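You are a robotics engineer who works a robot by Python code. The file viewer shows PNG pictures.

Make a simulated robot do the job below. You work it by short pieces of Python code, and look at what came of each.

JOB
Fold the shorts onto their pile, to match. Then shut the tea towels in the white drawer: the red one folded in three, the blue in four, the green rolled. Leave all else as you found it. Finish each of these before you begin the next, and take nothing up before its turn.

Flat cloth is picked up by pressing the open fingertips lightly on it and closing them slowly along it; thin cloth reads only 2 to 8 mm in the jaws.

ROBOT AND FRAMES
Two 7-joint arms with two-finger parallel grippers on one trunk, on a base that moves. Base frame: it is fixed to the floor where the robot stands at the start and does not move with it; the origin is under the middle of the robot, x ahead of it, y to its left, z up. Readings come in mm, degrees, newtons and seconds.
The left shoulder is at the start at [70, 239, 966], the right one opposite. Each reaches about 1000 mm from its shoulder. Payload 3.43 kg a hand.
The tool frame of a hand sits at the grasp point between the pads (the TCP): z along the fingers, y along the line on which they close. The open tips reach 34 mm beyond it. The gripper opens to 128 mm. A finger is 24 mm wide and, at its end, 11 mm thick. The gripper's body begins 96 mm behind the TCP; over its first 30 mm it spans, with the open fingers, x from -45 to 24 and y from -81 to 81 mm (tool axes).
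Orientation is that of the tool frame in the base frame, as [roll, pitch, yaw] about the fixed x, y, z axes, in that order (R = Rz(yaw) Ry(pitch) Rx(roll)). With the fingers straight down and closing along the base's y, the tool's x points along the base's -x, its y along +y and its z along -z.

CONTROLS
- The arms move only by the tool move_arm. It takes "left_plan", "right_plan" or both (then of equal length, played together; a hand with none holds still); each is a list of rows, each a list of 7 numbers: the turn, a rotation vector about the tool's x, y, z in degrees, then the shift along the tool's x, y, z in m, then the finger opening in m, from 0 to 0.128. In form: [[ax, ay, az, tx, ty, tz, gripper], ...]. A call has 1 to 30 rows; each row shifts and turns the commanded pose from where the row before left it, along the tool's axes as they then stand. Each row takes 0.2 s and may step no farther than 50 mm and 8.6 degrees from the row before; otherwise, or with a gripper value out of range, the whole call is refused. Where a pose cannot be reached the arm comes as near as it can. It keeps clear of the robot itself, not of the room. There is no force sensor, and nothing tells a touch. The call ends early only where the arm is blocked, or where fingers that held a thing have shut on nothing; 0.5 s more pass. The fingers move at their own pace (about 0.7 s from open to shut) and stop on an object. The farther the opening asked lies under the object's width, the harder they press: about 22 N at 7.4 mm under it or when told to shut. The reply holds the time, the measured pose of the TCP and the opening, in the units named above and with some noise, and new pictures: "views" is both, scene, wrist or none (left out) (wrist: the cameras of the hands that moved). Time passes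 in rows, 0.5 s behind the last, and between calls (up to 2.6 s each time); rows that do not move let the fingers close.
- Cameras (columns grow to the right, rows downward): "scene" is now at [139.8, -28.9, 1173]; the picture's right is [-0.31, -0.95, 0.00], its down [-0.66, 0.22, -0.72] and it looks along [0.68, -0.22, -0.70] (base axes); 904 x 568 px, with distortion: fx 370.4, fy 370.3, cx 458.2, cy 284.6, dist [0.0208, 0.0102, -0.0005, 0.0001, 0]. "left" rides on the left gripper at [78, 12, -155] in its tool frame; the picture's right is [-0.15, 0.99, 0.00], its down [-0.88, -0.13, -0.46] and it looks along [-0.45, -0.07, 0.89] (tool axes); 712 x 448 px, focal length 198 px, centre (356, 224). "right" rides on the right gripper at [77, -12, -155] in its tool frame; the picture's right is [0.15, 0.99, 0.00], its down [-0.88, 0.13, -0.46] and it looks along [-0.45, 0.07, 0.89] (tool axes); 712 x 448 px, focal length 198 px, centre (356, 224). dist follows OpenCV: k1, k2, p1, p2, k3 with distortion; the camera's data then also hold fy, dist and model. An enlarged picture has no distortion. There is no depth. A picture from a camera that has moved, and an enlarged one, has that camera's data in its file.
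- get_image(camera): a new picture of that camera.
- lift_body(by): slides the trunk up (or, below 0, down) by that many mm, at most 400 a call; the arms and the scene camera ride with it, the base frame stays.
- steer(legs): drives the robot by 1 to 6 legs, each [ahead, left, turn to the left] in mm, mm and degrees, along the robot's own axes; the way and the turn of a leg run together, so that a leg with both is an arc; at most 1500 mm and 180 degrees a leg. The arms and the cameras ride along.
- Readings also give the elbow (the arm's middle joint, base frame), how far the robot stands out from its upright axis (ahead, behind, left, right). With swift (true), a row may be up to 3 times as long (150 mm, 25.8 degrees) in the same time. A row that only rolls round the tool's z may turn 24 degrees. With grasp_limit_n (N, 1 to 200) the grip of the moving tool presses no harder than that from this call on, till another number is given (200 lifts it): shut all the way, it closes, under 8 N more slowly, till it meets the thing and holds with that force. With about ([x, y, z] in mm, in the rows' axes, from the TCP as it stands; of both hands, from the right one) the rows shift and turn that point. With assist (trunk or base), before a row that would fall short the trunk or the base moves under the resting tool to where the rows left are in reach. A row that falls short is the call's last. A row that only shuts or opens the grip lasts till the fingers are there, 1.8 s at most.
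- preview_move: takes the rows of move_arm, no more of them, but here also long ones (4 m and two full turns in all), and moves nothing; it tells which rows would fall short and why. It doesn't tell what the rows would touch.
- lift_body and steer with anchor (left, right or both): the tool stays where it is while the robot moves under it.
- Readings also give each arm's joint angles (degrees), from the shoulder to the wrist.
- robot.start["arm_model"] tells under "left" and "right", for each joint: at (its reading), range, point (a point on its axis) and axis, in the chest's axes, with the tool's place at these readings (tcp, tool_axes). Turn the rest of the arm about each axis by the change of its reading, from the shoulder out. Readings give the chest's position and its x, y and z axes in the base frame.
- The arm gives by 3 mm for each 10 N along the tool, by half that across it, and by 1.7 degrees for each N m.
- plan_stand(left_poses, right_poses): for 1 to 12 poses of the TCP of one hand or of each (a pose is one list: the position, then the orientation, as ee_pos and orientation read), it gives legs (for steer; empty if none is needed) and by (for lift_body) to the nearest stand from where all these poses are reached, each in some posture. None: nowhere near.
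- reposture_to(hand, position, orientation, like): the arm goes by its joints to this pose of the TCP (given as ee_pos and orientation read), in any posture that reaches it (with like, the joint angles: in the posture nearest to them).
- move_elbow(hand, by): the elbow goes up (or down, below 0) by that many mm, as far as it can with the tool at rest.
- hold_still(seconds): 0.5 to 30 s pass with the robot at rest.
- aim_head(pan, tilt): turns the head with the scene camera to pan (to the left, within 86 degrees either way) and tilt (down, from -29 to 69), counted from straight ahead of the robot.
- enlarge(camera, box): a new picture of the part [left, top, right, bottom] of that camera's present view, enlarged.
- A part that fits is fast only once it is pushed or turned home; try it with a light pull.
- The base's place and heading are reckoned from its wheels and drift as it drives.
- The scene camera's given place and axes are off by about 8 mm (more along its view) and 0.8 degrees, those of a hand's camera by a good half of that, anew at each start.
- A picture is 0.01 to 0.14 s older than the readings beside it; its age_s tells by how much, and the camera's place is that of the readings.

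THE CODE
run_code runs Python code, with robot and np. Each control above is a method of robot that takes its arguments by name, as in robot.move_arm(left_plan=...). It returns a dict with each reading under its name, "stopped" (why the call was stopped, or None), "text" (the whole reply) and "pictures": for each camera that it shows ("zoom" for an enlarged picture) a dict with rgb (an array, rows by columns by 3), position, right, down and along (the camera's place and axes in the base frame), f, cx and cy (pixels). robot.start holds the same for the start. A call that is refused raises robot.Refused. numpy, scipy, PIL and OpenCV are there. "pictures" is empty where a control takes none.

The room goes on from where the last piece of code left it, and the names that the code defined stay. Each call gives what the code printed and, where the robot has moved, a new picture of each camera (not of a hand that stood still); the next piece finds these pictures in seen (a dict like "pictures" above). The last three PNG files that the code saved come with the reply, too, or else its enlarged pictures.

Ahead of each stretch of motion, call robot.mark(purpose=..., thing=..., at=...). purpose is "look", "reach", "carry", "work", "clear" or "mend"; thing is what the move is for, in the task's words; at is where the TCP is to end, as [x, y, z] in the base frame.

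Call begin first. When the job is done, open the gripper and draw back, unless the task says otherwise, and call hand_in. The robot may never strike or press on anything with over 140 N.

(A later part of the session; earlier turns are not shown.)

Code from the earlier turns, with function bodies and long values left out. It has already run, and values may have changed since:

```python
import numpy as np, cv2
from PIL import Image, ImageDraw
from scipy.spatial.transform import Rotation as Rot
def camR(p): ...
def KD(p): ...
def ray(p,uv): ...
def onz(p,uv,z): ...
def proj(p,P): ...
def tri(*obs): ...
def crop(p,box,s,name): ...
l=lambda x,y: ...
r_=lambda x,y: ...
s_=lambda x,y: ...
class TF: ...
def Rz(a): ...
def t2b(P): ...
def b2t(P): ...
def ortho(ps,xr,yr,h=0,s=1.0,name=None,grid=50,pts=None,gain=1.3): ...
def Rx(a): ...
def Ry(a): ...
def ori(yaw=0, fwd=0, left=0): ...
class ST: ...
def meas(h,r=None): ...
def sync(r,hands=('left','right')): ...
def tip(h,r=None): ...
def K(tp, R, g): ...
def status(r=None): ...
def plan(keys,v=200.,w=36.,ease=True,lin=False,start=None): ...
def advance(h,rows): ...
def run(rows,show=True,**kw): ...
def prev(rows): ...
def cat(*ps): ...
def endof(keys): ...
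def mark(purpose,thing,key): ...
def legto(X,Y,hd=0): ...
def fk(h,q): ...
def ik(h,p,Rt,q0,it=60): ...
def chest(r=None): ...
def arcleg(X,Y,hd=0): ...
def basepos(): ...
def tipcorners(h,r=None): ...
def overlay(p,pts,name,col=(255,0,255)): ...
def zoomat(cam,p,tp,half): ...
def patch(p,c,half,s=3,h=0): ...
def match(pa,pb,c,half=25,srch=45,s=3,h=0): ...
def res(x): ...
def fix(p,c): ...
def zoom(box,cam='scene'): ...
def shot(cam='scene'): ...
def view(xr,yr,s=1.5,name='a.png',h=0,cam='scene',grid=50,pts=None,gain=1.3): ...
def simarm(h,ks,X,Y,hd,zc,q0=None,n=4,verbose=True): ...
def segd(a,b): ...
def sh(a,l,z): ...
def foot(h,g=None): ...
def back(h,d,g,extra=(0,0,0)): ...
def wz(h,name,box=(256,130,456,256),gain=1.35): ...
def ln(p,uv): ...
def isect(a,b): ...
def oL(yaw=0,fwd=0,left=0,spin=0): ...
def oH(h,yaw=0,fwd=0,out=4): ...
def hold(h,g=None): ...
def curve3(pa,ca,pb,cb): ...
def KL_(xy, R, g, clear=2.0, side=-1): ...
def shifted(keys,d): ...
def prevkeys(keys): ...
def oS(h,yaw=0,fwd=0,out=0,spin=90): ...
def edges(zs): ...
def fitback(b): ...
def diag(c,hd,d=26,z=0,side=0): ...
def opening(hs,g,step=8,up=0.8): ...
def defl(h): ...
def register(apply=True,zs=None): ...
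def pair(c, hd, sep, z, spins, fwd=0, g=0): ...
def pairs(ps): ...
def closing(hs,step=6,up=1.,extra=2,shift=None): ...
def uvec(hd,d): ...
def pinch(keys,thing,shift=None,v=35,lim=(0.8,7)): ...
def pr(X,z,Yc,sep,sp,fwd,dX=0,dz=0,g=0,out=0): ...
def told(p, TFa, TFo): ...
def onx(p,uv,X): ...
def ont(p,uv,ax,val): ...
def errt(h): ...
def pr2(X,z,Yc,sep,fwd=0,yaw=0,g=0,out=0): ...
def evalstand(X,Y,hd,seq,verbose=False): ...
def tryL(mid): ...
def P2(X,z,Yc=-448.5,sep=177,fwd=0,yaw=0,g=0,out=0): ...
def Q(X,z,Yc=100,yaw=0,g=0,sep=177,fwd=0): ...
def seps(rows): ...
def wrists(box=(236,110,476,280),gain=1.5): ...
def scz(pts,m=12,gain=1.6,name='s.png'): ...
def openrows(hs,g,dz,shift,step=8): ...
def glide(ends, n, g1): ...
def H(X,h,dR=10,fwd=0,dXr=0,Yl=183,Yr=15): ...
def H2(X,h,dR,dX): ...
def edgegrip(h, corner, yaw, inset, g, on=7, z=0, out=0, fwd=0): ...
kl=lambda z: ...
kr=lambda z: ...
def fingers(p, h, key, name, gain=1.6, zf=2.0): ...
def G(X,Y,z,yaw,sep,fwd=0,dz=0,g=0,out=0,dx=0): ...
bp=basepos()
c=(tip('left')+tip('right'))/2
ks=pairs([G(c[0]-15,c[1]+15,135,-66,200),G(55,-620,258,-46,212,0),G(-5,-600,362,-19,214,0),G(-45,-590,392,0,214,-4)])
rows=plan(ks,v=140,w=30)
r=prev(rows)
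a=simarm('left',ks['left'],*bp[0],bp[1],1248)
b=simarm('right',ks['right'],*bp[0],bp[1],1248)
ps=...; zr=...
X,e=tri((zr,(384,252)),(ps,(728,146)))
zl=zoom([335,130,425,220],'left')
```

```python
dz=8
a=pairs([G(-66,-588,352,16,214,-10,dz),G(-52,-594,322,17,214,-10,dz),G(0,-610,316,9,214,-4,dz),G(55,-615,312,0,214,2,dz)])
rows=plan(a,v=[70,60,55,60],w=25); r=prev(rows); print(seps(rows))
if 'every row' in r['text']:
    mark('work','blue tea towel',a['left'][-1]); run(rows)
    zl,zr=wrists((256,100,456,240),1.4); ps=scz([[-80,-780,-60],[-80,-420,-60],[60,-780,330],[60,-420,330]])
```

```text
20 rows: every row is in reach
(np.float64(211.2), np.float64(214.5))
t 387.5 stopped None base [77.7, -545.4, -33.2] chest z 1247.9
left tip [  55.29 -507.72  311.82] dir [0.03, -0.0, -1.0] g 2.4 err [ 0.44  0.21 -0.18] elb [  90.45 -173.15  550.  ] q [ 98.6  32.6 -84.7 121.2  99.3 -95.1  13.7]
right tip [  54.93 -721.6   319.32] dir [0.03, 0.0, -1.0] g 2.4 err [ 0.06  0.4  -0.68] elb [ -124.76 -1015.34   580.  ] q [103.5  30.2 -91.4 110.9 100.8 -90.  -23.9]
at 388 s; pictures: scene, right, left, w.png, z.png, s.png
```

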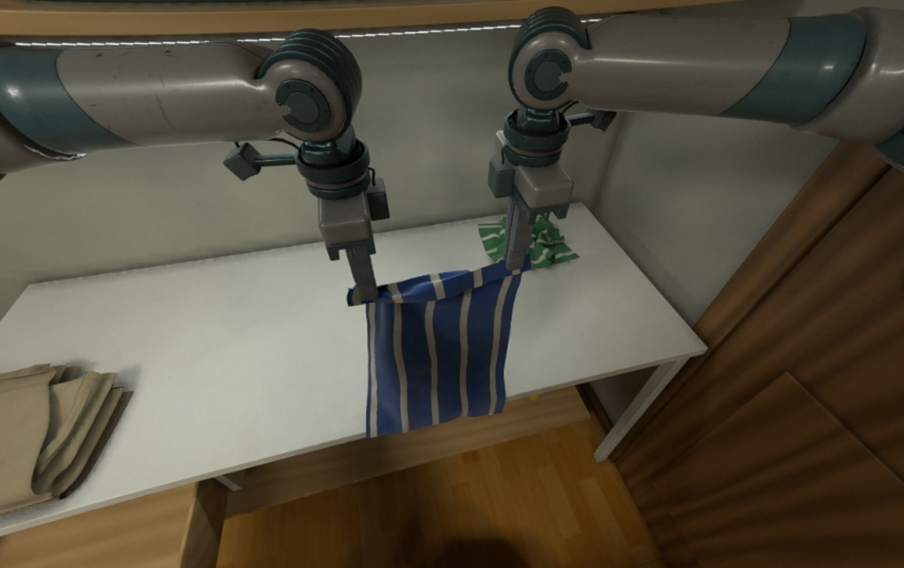

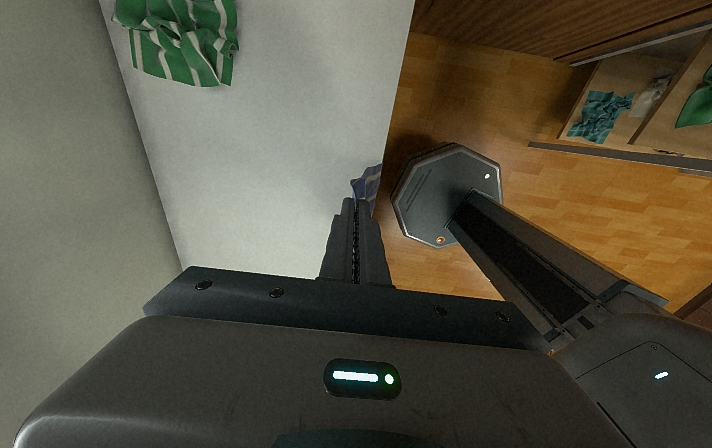

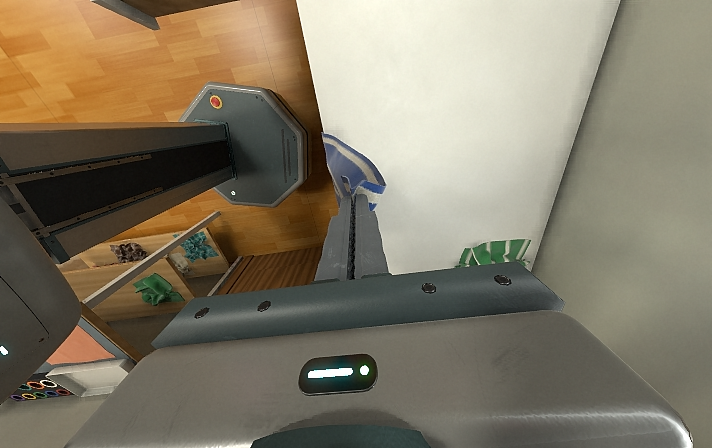

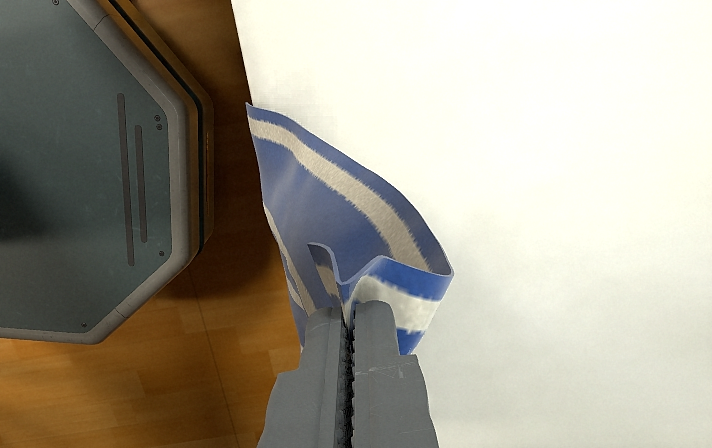

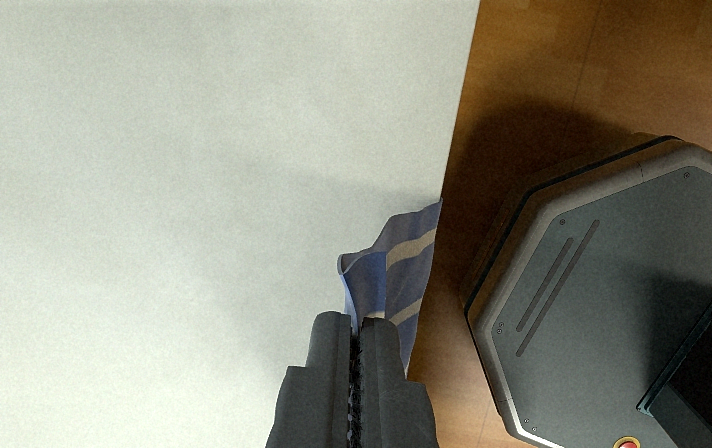

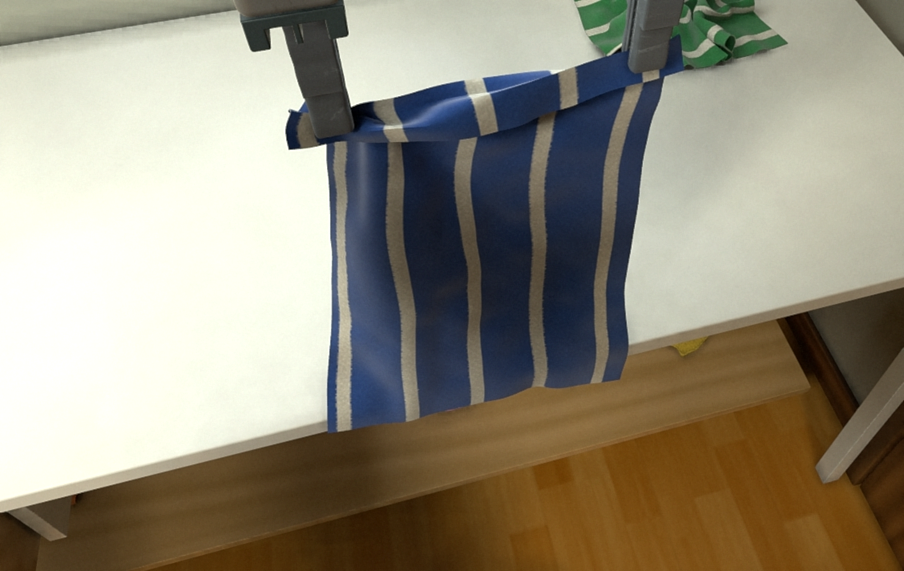

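```python
print([ont(ps,uv,0,-3).round() for uv in((328,432),(410,420),(478,402),(540,386),(598,382),(620,379))])
a=pairs([G(112,-615,300,0,214,8,dz),G(160,-615,258,0,214,10,dz),G(205,-615,218,0,214,10,dz),G(285,-615,180,0,214,10,dz)])
rows=plan(a,v=[70,80,80,70]); r=prev(rows); print(seps(rows))
sa=simarm('left',a['left'],*bp[0],bp[1],1248); sb=simarm('right',a['right'],*bp[0],bp[1],1248)
```

```text
[array([  -3., -442.,  -19.]), array([  -3., -514.,  -37.]), array([  -3., -578.,  -35.]), array([  -3., -638.,  -34.]), array([  -3., -698.,  -58.]), array([  -3., -721.,  -64.])]
19 rows: every row is in reach
(np.float64(214.1), np.float64(214.1))
left tip [ 112. -508.  300.] err 0 q [ 97.  33. -87. 115.  91. -95.   7.] elb [  87. -171.  542.] wr [  74. -508.  567.]
left tip [ 160. -508.  258.] err 0 q [ 94.  33. -90. 110.  84. -91.   1.] elb [  89. -171.  516.] wr [ 113. -508.  524.]
left tip [ 205. -508.  218.] err 0 q [ 90.  32. -92. 102.  80. -87.  -6.] elb [  91. -177.  493.] wr [ 158. -508.  484.]
left tip [ 285. -508.  180.] err 0 q [ 87.  29. -93.  85.  79. -83. -18.] elb [  96. -202.  471.] wr [ 238. -508.  446.]
right tip [ 112. -722.  308.] err 0 q [101.  28. -93. 104.  94. -86. -28.] elb [ -115. -1002.   568.] wr [  74. -722.  575.]
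right tip [ 160. -722.  266.] err 0 q [ 97.  25. -95.  97.  88. -82. -32.] elb [ -98. -986.  541.] wr [ 113. -722.  532.]
right tip [ 205. -722.  226.] err 0 q [ 94.  21. -96.  87.  86. -79. -38.] elb [ -79. -962.  516.] wr [ 158. -722.  492.]
right tip [ 285. -722.  188.] err 0 q [ 90.  12. -96.  64.  86. -76. -51.] elb [ -48. -900.  486.] wr [ 238. -722.  454.]
at 388 s; pictures: scene
```

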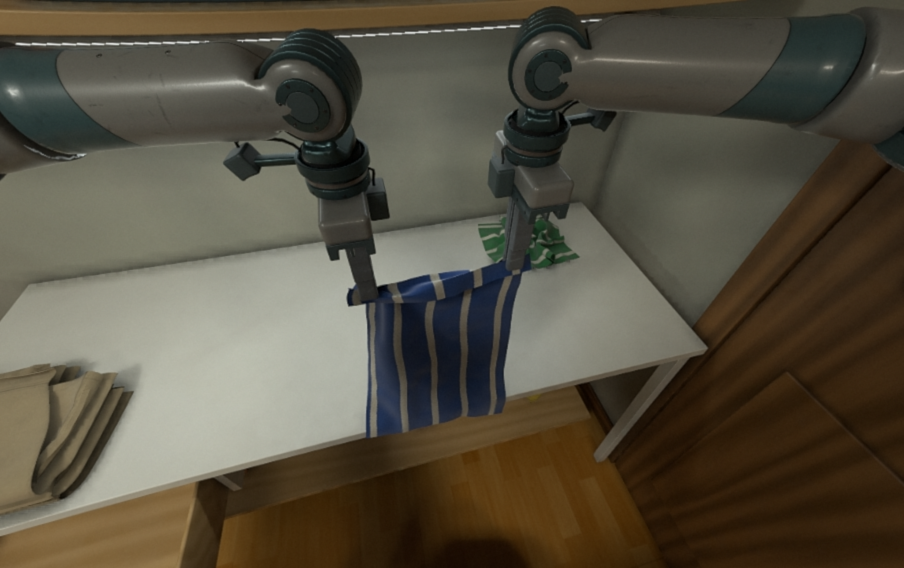

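```python
a=pairs([G(112,-603,298,0,214,8,15),G(160,-594,256,0,214,10,18),G(205,-590,214,0,214,10,18),G(288,-590,176,0,214,10,18)])
rows=plan(a,v=[70,80,80,70]); r=prev(rows)
if 'every row' in r['text']:
    mark('work','blue tea towel',a['left'][-1]); run(rows)
    zl,zr=wrists((216,100,496,276),1.4); view((-50,330),(-790,-390),s=2.2,name='a.png',h=3,grid=25,gain=1.5)
```

```text
20 rows: every row is in reach
t 392.6 stopped None base [77.7, -545.4, -33.2] chest z 1248.5
left tip [ 288.08 -482.7   175.41] dir [0.17, -0.0, -0.99] g 2.4 err [ 0.27  0.37 -0.58] elb [  95.2 -174.7  472. ] q [ 87.5  32.5 -93.   88.7  78.4 -82.1 -18.2]
right tip [ 288.3  -696.49  193.4 ] dir [0.17, -0.0, -0.99] g 2.4 err [ 0.59  0.46 -0.58] elb [ -39.84 -889.28  493.  ] q [ 90.7  10.1 -96.3  65.6  86.2 -77.2 -48.1]
at 393 s; pictures: scene, right, left, w.png, z.png, a.png
```

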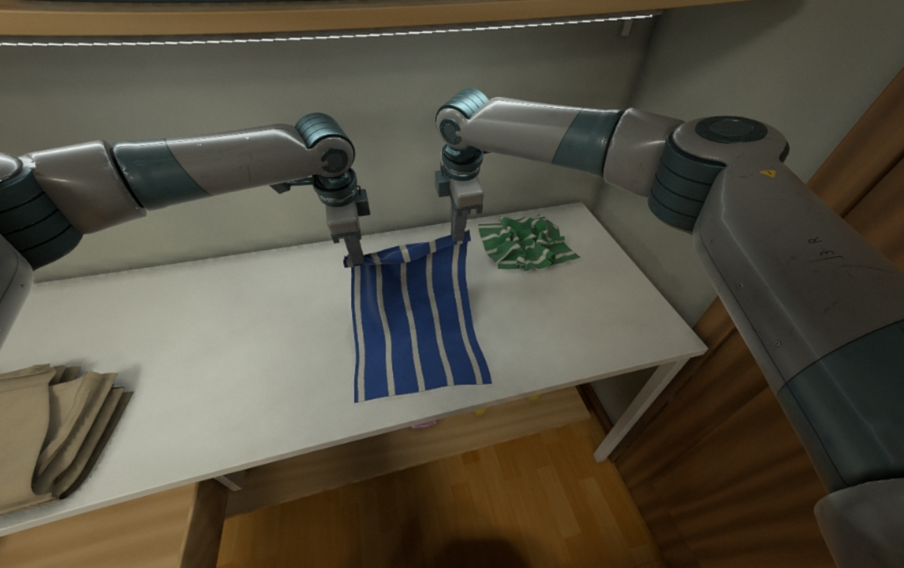

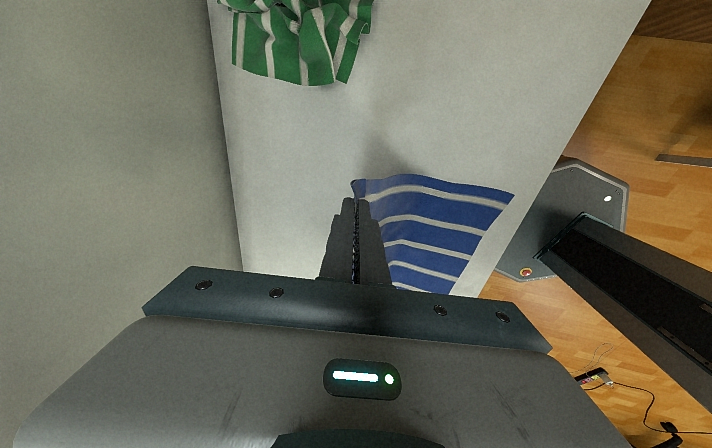

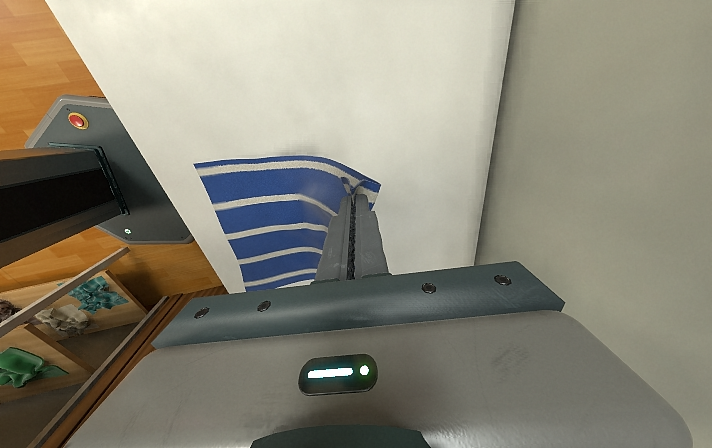

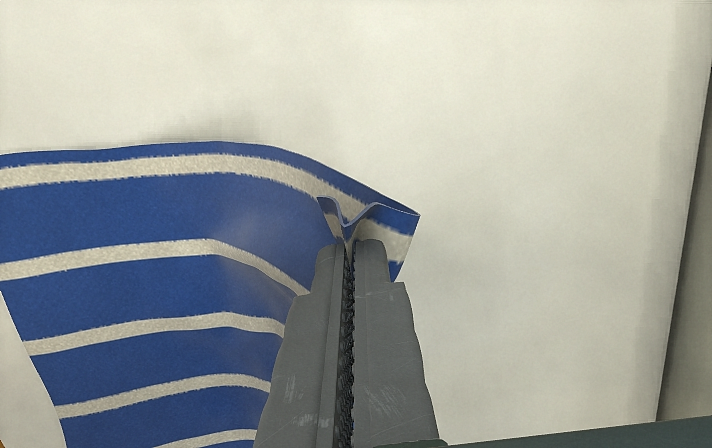

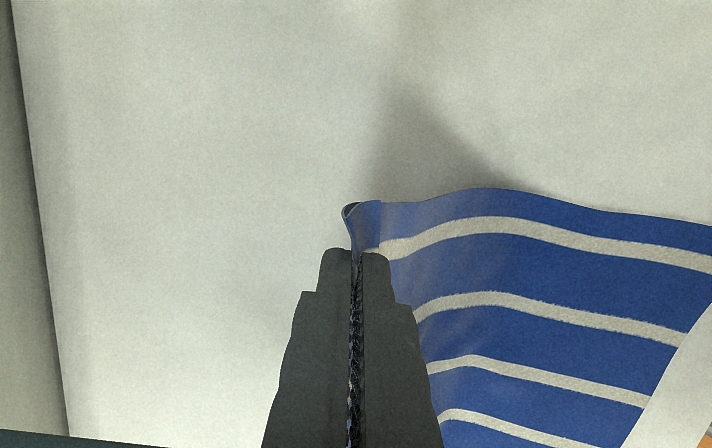

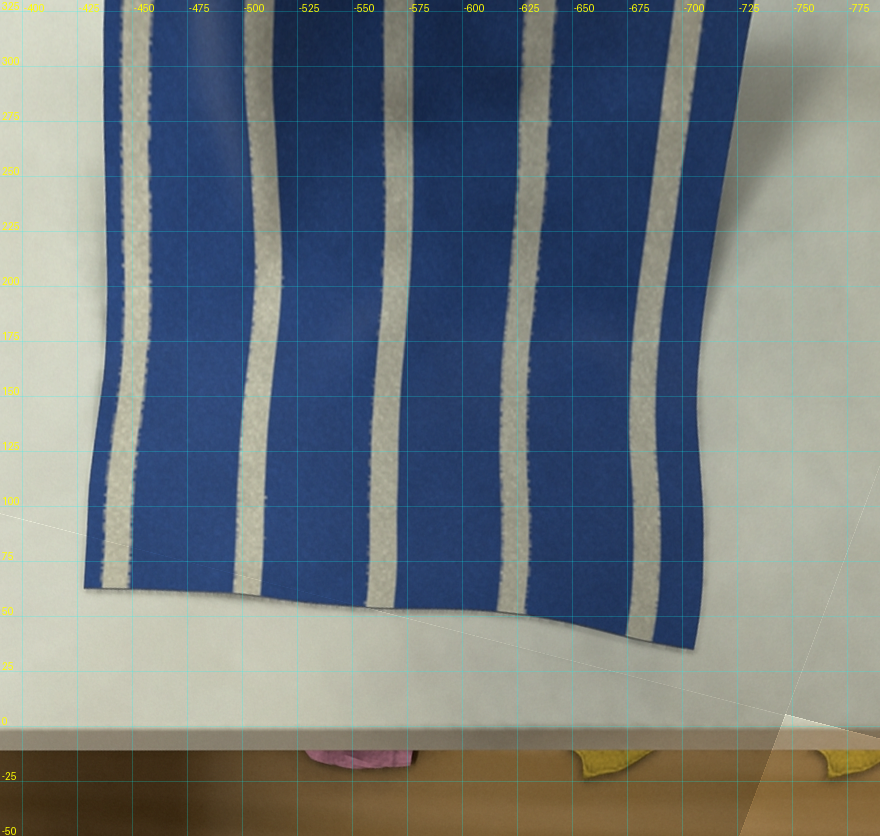

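```python
def LR(l,r,yaw=-5,fwd=0,g=0): return K(l,oS('left',yaw,fwd,0),g),K(r,oS('right',yaw,fwd,0),g)
a=pairs([LR([262,-478,166],[237,-690,188],-3,8),LR([203,-473,108],[170,-685,124],-5,4),LR([160,-469,68],[120,-680,74],-5,0),LR([128,-466,38],[84,-677,40],-5,0),LR([113,-465,18],[68,-676,18],-5,0)])
rows=plan(a,v=[55,75,75,65,45]); r=prev(rows); print(seps(rows))
if 'every row' in r['text']:
    mark('work','blue tea towel',a['left'][-1]); run(rows)
    zl,zr=wrists((246,120,466,259),1.6); view((-10,310),(-770,-380),s=2.2,name='a.png',h=5,grid=25,gain=1.5)
```

```text
24 rows: every row is in reach
(np.float64(214.1), np.float64(215.7))
t 398.2 stopped None base [77.7, -545.4, -33.2] chest z 1247.9
left tip [ 113.38 -465.61   18.  ] dir [0.0, -0.01, -1.0] g 2.4 err [ 0.15 -0.44  0.  ] elb [  70.64 -139.75  382.  ] q [ 73.4  36.8 -99.4 107.6  70.6 -75.7  -6.2]
right tip [  67.97 -676.7    17.2 ] dir [0.0, -0.0, -1.0] g 2.4 err [-0.28 -0.58 -0.8 ] elb [ -84.63 -959.44  399.  ] q [  78.4   20.9 -105.8   99.8   74.9  -72.6  -16.7]
at 398 s; pictures: scene, right, left, w.png, z.png, a.png
```

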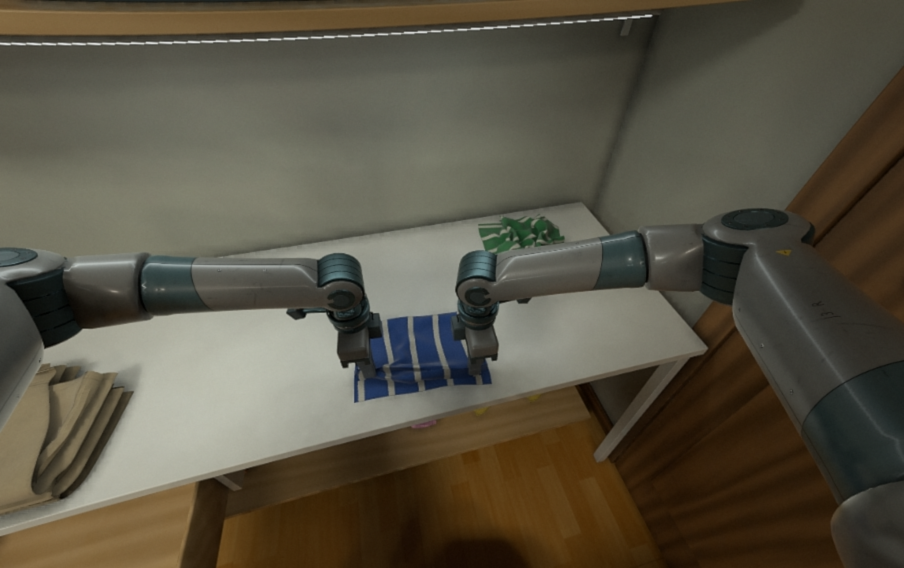

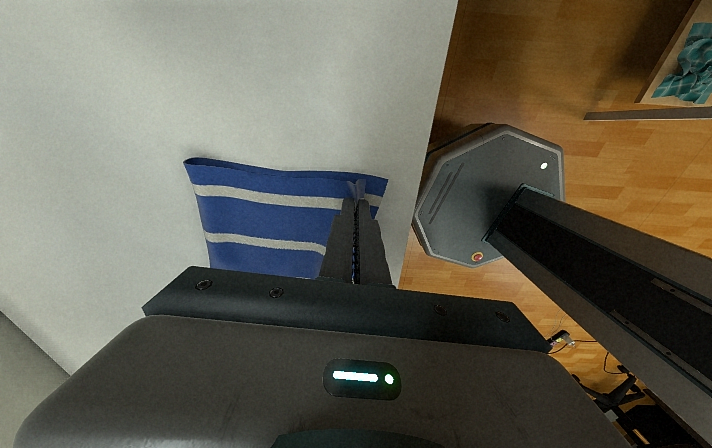

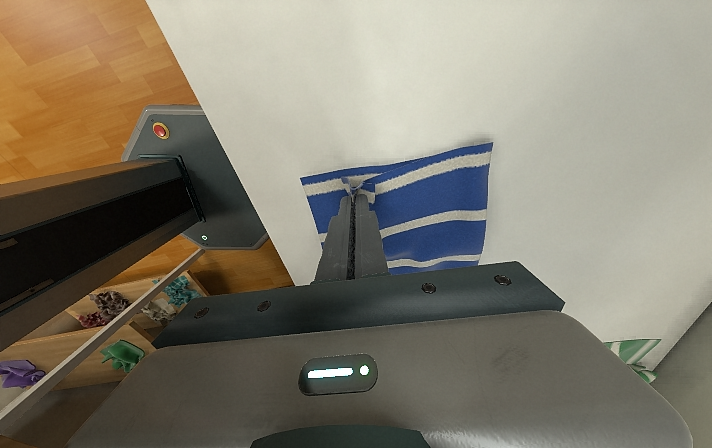

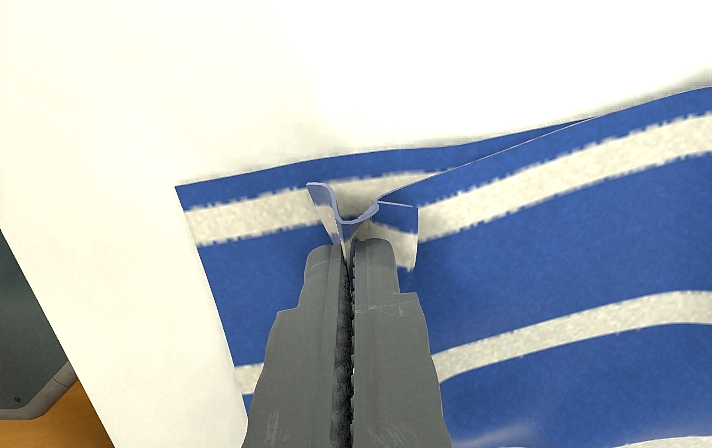

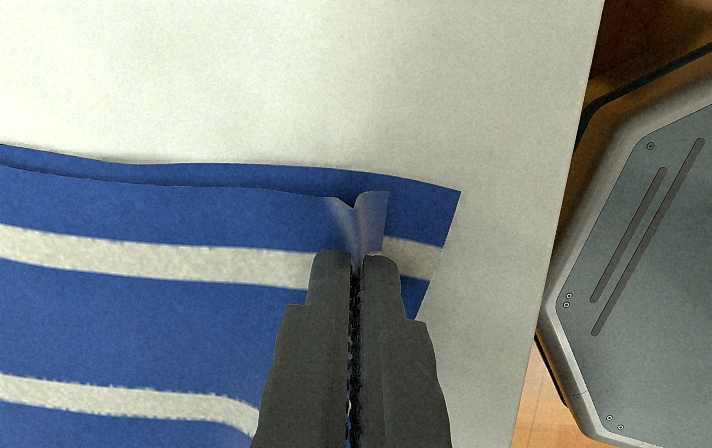

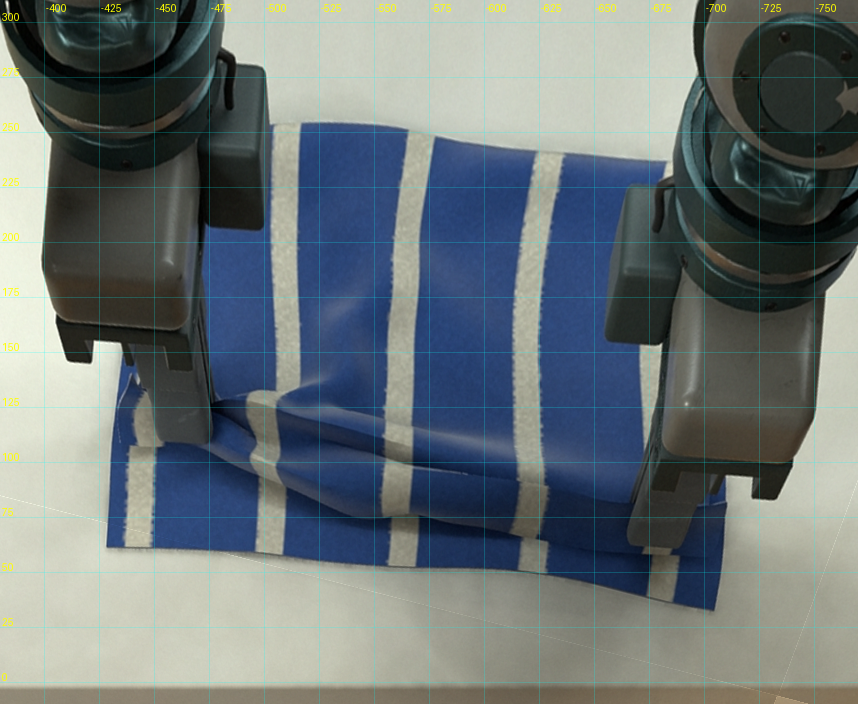

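```python
a=pairs([LR([113,-464,0.8],[68,-676,0.8])])
mark('work','blue tea towel',a['left'][-1]); run(plan(a,v=25),show=False); print(defl('left'),defl('right'))
ST.g['left']=ST.g['right']=8
u=uvec(-5,1)
ends={'left':K([113-22*u[0],-464-22*u[1],0.3],oS('left',-5,0,0),48),'right':K([68-12*u[0],-676-12*u[1],0.3],oS('right',-5,0,0),28)}
run(glide(ends,7,{'left':48,'right':28})); print(defl('left'),defl('right'))
zl,zr=wrists((246,120,466,259),1.6); view((-10,310),(-770,-380),s=2.2,name='a.png',h=5,grid=25,gain=1.5);
```

```text
4.900000000000091 4.2000000000000455
t 401.6 stopped None base [77.8, -545.4, -33.2] chest z 1248.0
left tip [  94.58 -463.17    4.71] dir [0.02, -0.01, -1.0] g 45.8 err [ 2.36 -1.76  4.4 ] elb [  66.51 -136.93  371.  ] q [  71.6   37.  -100.1  110.3   66.8  -75.6   -2.8]
right tip [  58.15 -676.08    4.6 ] dir [0.01, -0.0, -1.0] g 26.6 err [ 1.5  -1.62  4.3 ] elb [ -88.41 -960.73  389.  ] q [  77.    21.1 -106.3  100.5   72.9  -72.1  -15.4]
4.400000000000091 4.300000000000068
at 402 s; pictures: scene, right, left, w.png, z.png, a.png
```

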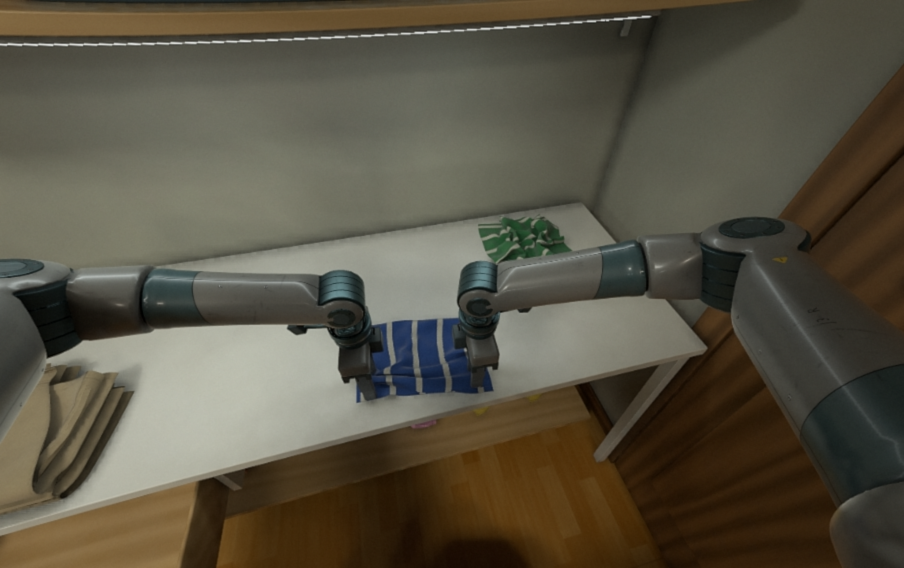

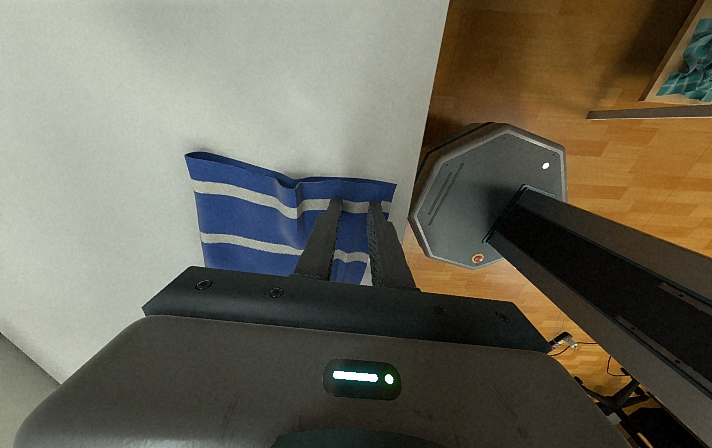

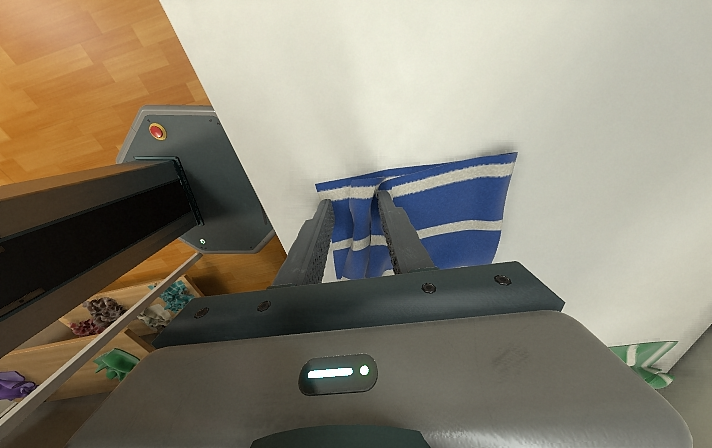

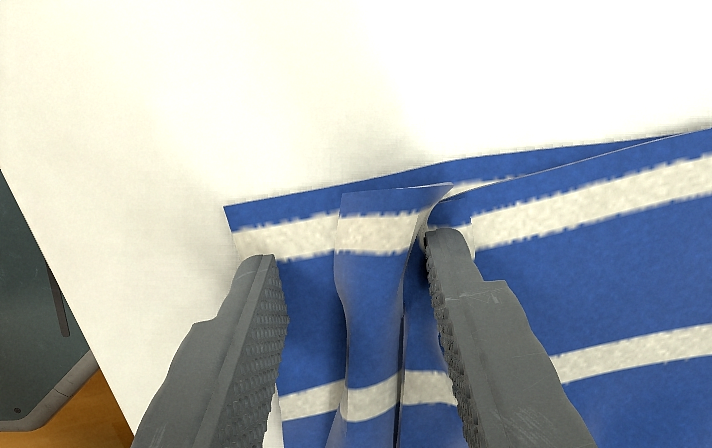

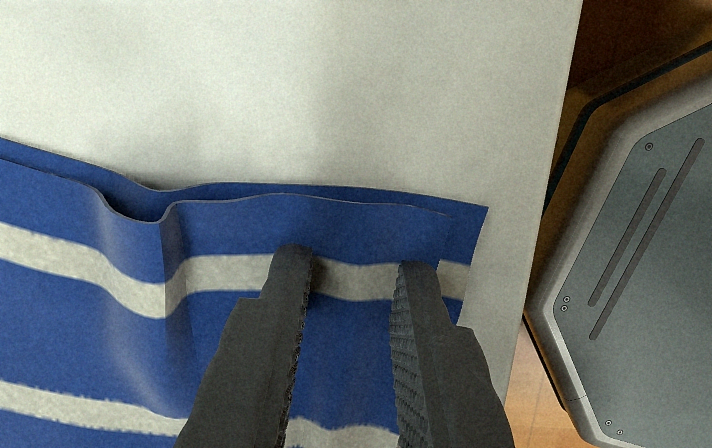

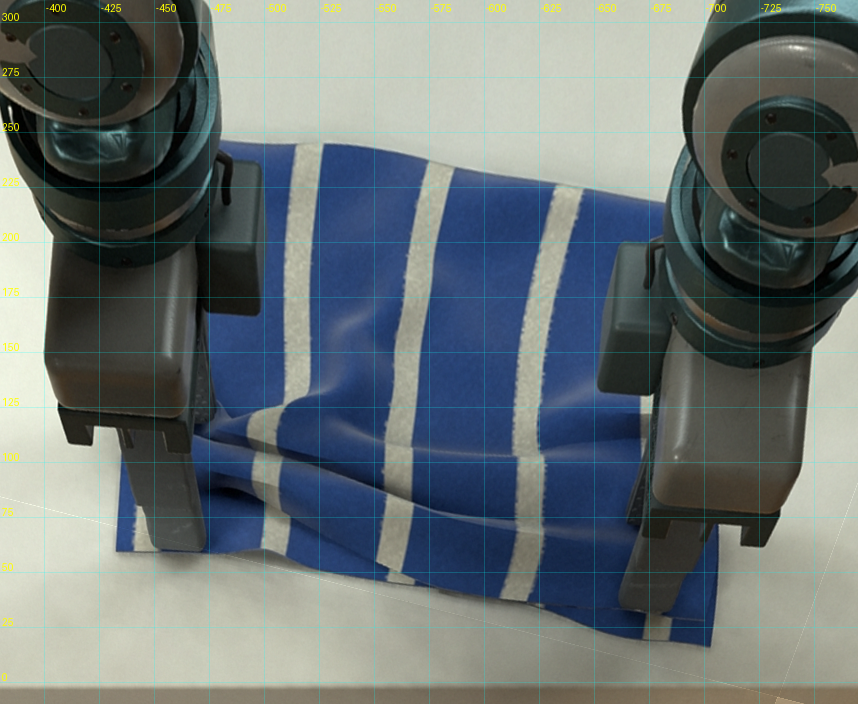

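```python
ps=zoom([340,340,500,440]); Image.fromarray(np.clip(ps['rgb']*1.7,0,255).astype(np.uint8)).save('s.png')
for n,uv,z in (('top corner',(342,194),6),('edge',(336,285),6),('edge',(346,380),8),('apex',(452,184),22),('apex',(403,300),22),('Z far',(472,217),10),('hem',(224,207),2)): print('L',n,ont(zl,uv,2,z).round())
for n,uv,z in (('top corner',(448,213),5),('hem',(488,207),2),('ridge',(160,222),18),('ridge base',(95,187),6)): print('R',n,ont(zr,uv,2,z).round())
```

```text
L top corner [  98. -437.    6.]
L edge [  89. -465.    6.]
L edge [  83. -499.    8.]
L apex [ 128. -438.   22.]
L apex [ 108. -468.   22.]
L Z far [ 134. -452.   10.]
L hem [  61. -433.    2.]
R top corner [  29. -701.    5.]
R hem [  16. -703.    2.]
R ridge [ 112. -697.   18.]
R ridge base [ 134. -703.    6.]
at 402 s; pictures: s.png
```

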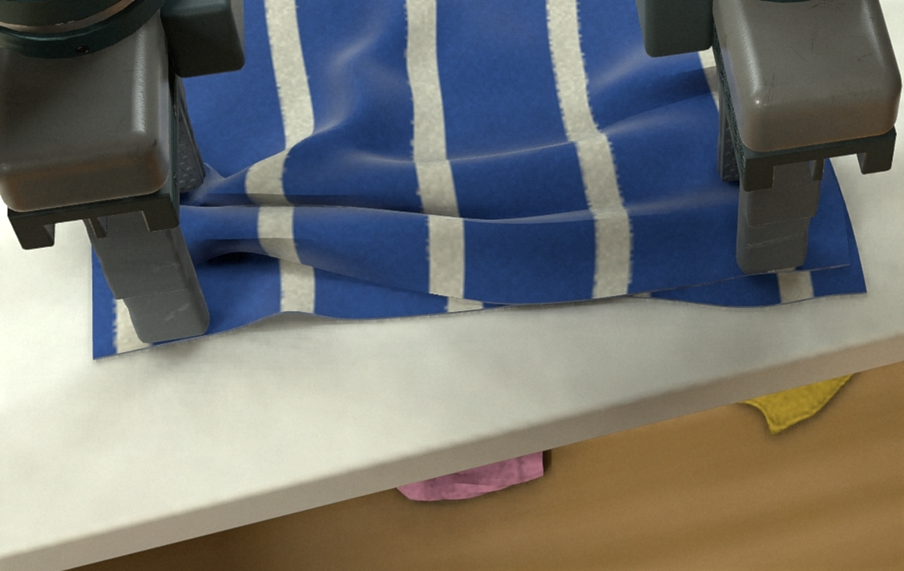

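```python
Rl,Rr=oS('left',-5,-0.4,0),oS('right',-5,-0.3,0)
ks={'left':[K([94,-463,30],Rl,46),K([122,-459,36],Rl,45),K([126,-458,28],Rl,45),K([124,-458,0.8],Rl,45)],
    'right':[K([60,-676,28],Rr,28),K([88,-681,34],Rr,95),K([91,-682,28],Rr,95),K([91,-682,0.8],Rr,95)]}
mark('work','blue tea towel',ks['left'][-1]); run(plan(ks,v=[60,50,15,35]),show=False); print(defl('left'),defl('right'),ST.last['right_grip_width'])
ends={'left':K([124-18*u[0],-458-18*u[1],0.8],oS('left',-5,-1.2,0),81),'right':K([91-8*u[0],-682-8*u[1],0.8],oS('right',-5,-0.7,0),111)}
run(glide(ends,6,{'left':81,'right':111})); print(defl('left'),defl('right'))
zl,zr=wrists((236,120,476,271),1.6); view((-10,310),(-770,-380),s=2.2,name='a.png',h=5,grid=25,gain=1.5);
```

```text
3.500828556016586 3.9004660635876007 94.5
t 406.6 stopped None base [77.8, -545.4, -33.2] chest z 1248.3
left tip [ 109.05 -457.75    4.3 ] dir [-0.01, 0.0, -1.0] g 81.2 err [ 1.9  -2.    3.51] elb [  67.46 -136.61  374.  ] q [ 72.1  37.1 -99.9 107.   69.8 -75.   -6.6]
right tip [  85.4 -682.4    4.7] dir [-0.0, -0.0, -1.0] g 110.2 err [ 1.61 -1.55  3.9 ] elb [ -83.4  -953.74  390.  ] q [  77.2   20.  -105.4   94.9   75.4  -71.8  -20.4]
3.5074567618552237 3.902537431544715
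at 407 s; pictures: scene, right, left, w.png, z.png, a.png
```

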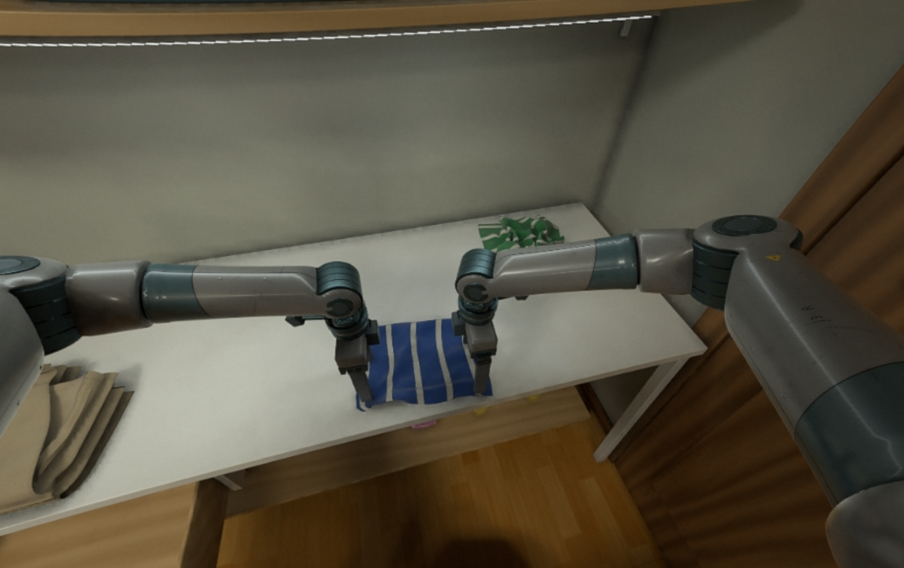

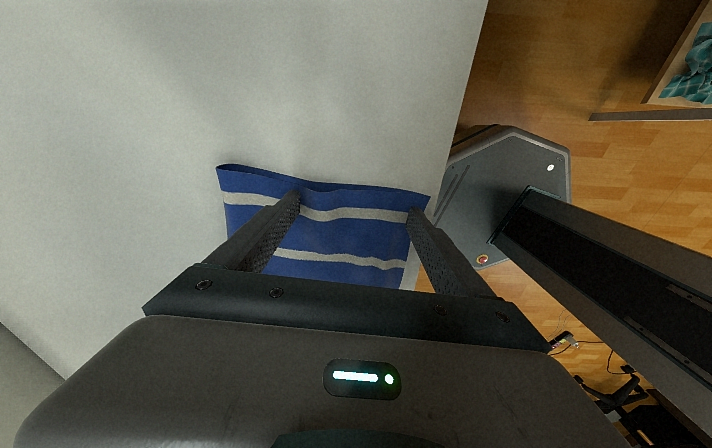

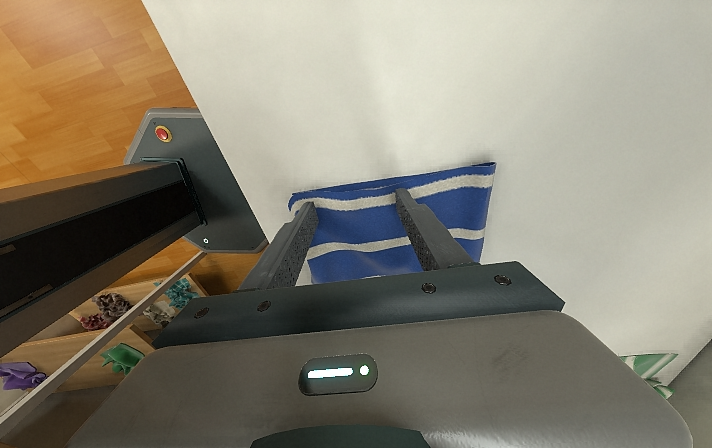

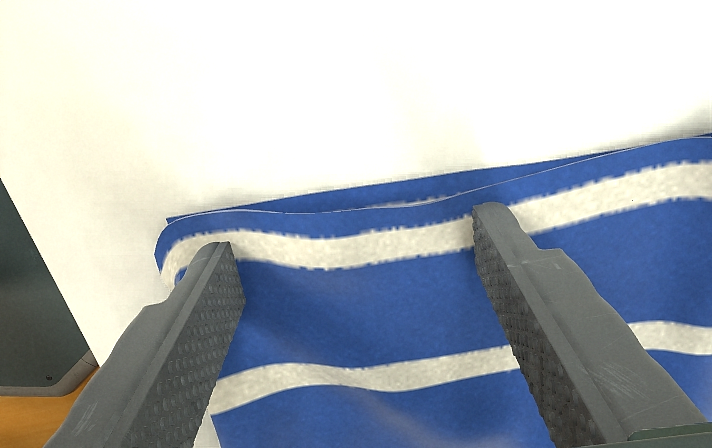

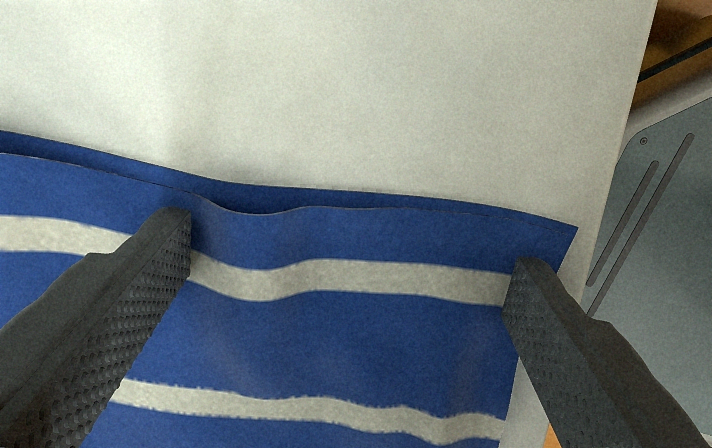

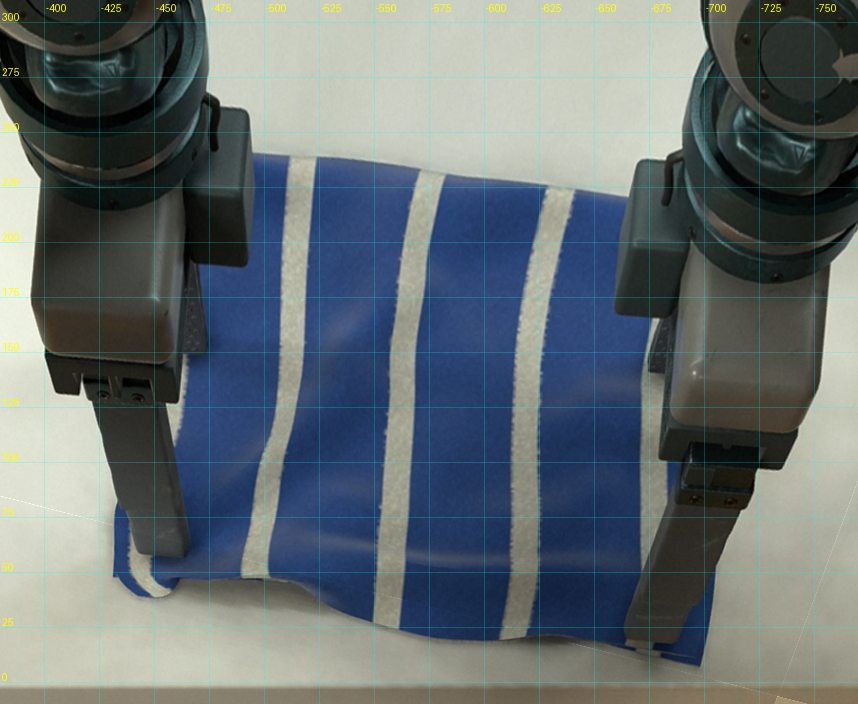

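```python
ks={'left':[K([110,-457,35],oS('left',-6,0,0),81),K([185,-455,62],oS('left',-50,0,2),46),K([212,-468,48],oS('left',-95,0,2),46)],
    'right':[K([85,-682,35],oS('right',-6,0,0),110),K([72,-590,62],oS('right',-50,0,2),46),K([78,-462,48],oS('right',-95,0,2),46)]}
rows=plan(ks,v=[80,150,150],w=40); r=prev(rows); print(seps(rows))
sa=simarm('left',ks['left'],*bp[0],bp[1],1248); sb=simarm('right',ks['right'],*bp[0],bp[1],1248); print([round(segd(x,y)) for x,y in zip(sa,sb)])
def bodygap(rows):
    # least distance between the two gripper bodies (boxes sampled) along the rows
    g=np.array([[x,y,z] for x in np.linspace(-62,30,5) for y in np.linspace(-81,81,9) for z in(-96,-126,-156)]); g=g[(g[:,0]>-46)|(np.abs(g[:,1])<45)]
    P={}
    for h in rows:
        p,R=ST.cmd[h]; o=[]
        for r in rows[h]:
            p=p+R@np.array(r[3:6])*1000; R=R@Rot.from_rotvec(np.radians(r[:3])).as_matrix(); o.append(p+np.vstack([g,[[100,0,-155],[78,25,-155],[78,-25,-155]]])@R.T)
        P[h]=o
    return min(np.linalg.norm(a[:,None]-b[None],axis=2).min() for a,b in zip(P['left'],P['right'])).round()
print(bodygap(rows))
```

```text
15 rows: every row is in reach
(np.float64(134.1), np.float64(226.3))
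left tip [ 110. -457.   35.] err 0 q [ 75.  38. -99. 108.  73. -77.  -8.] elb [  66. -133.  391.] wr [ 110. -457.  305.]
left tip [ 185. -455.   62.] err 0 q [  80.   36. -100.   95.   82.  -75.  -66.] elb [  76. -144.  422.] wr [ 192. -449.  332.]
left tip [ 212. -468.   48.] err 0 q [  80.   32. -101.   86.   84.  -74. -115.] elb [  85. -177.  420.] wr [ 221. -469.  318.]
right tip [  85. -682.   35.] err 0 q [  79.   20. -104.   96.   78.  -73.  -20.] elb [ -85. -956.  407.] wr [  85. -682.  305.]
right tip [  72. -590.   62.] err 0 q [ 78.  13. -99.  98.  75. -79.  33.] elb [ -61. -904.  396.] wr [  65. -596.  332.]
right tip [  78. -462.   48.] err 0 q [ 72.  -4. -96.  85.  71. -84.  82.] elb [ -39. -779.  361.] wr [  69. -461.  318.]
[226, 191, 138]
20.0
at 407 s; pictures: scene
```

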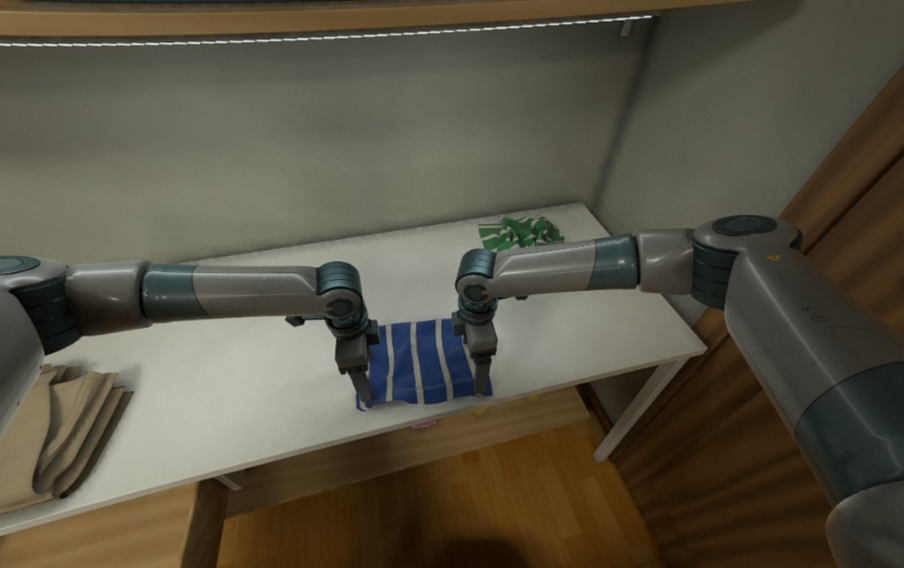

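```python
ks['left'][-1]=K([212,-468,48],oS('left',-95,0,4),46); ks['right'][-1]=K([78,-462,48],oS('right',-95,0,4),46)
rows=plan(ks,v=[80,150,150],w=40); print(bodygap(rows))
mark('reach','blue tea towel',ks['left'][-1]); run(rows)
zl,zr=wrists((236,110,536,299),1.5); zr=zoom([116,100,436,301],'right'); Image.fromarray(np.clip(zr['rgb']*1.5,0,255).astype(np.uint8)).save('z.png')
view((-10,310),(-770,-380),s=2.2,name='a.png',h=5,grid=25,gain=1.5);
```

```text
29.0
t 410.2 stopped None base [77.7, -545.4, -33.2] chest z 1247.5
left tip [ 212.43 -468.35   47.79] dir [-0.07, 0.0, -1.0] g 46.5 err [ 0.42 -0.45 -0.22] elb [  89.52 -176.63  419.  ] q [  80.1   31.9 -100.5   86.1   86.1  -75.5 -115.4]
right tip [  78.7  -463.65   47.48] dir [0.07, -0.01, -1.0] g 45.5 err [ 0.19 -1.81 -0.52] elb [ -36.05 -785.53  358.  ] q [ 72.5  -3.3 -96.   89.1  68.3 -84.6  85.1]
at 410 s; pictures: scene, right, left, w.png, z.png, a.png
```

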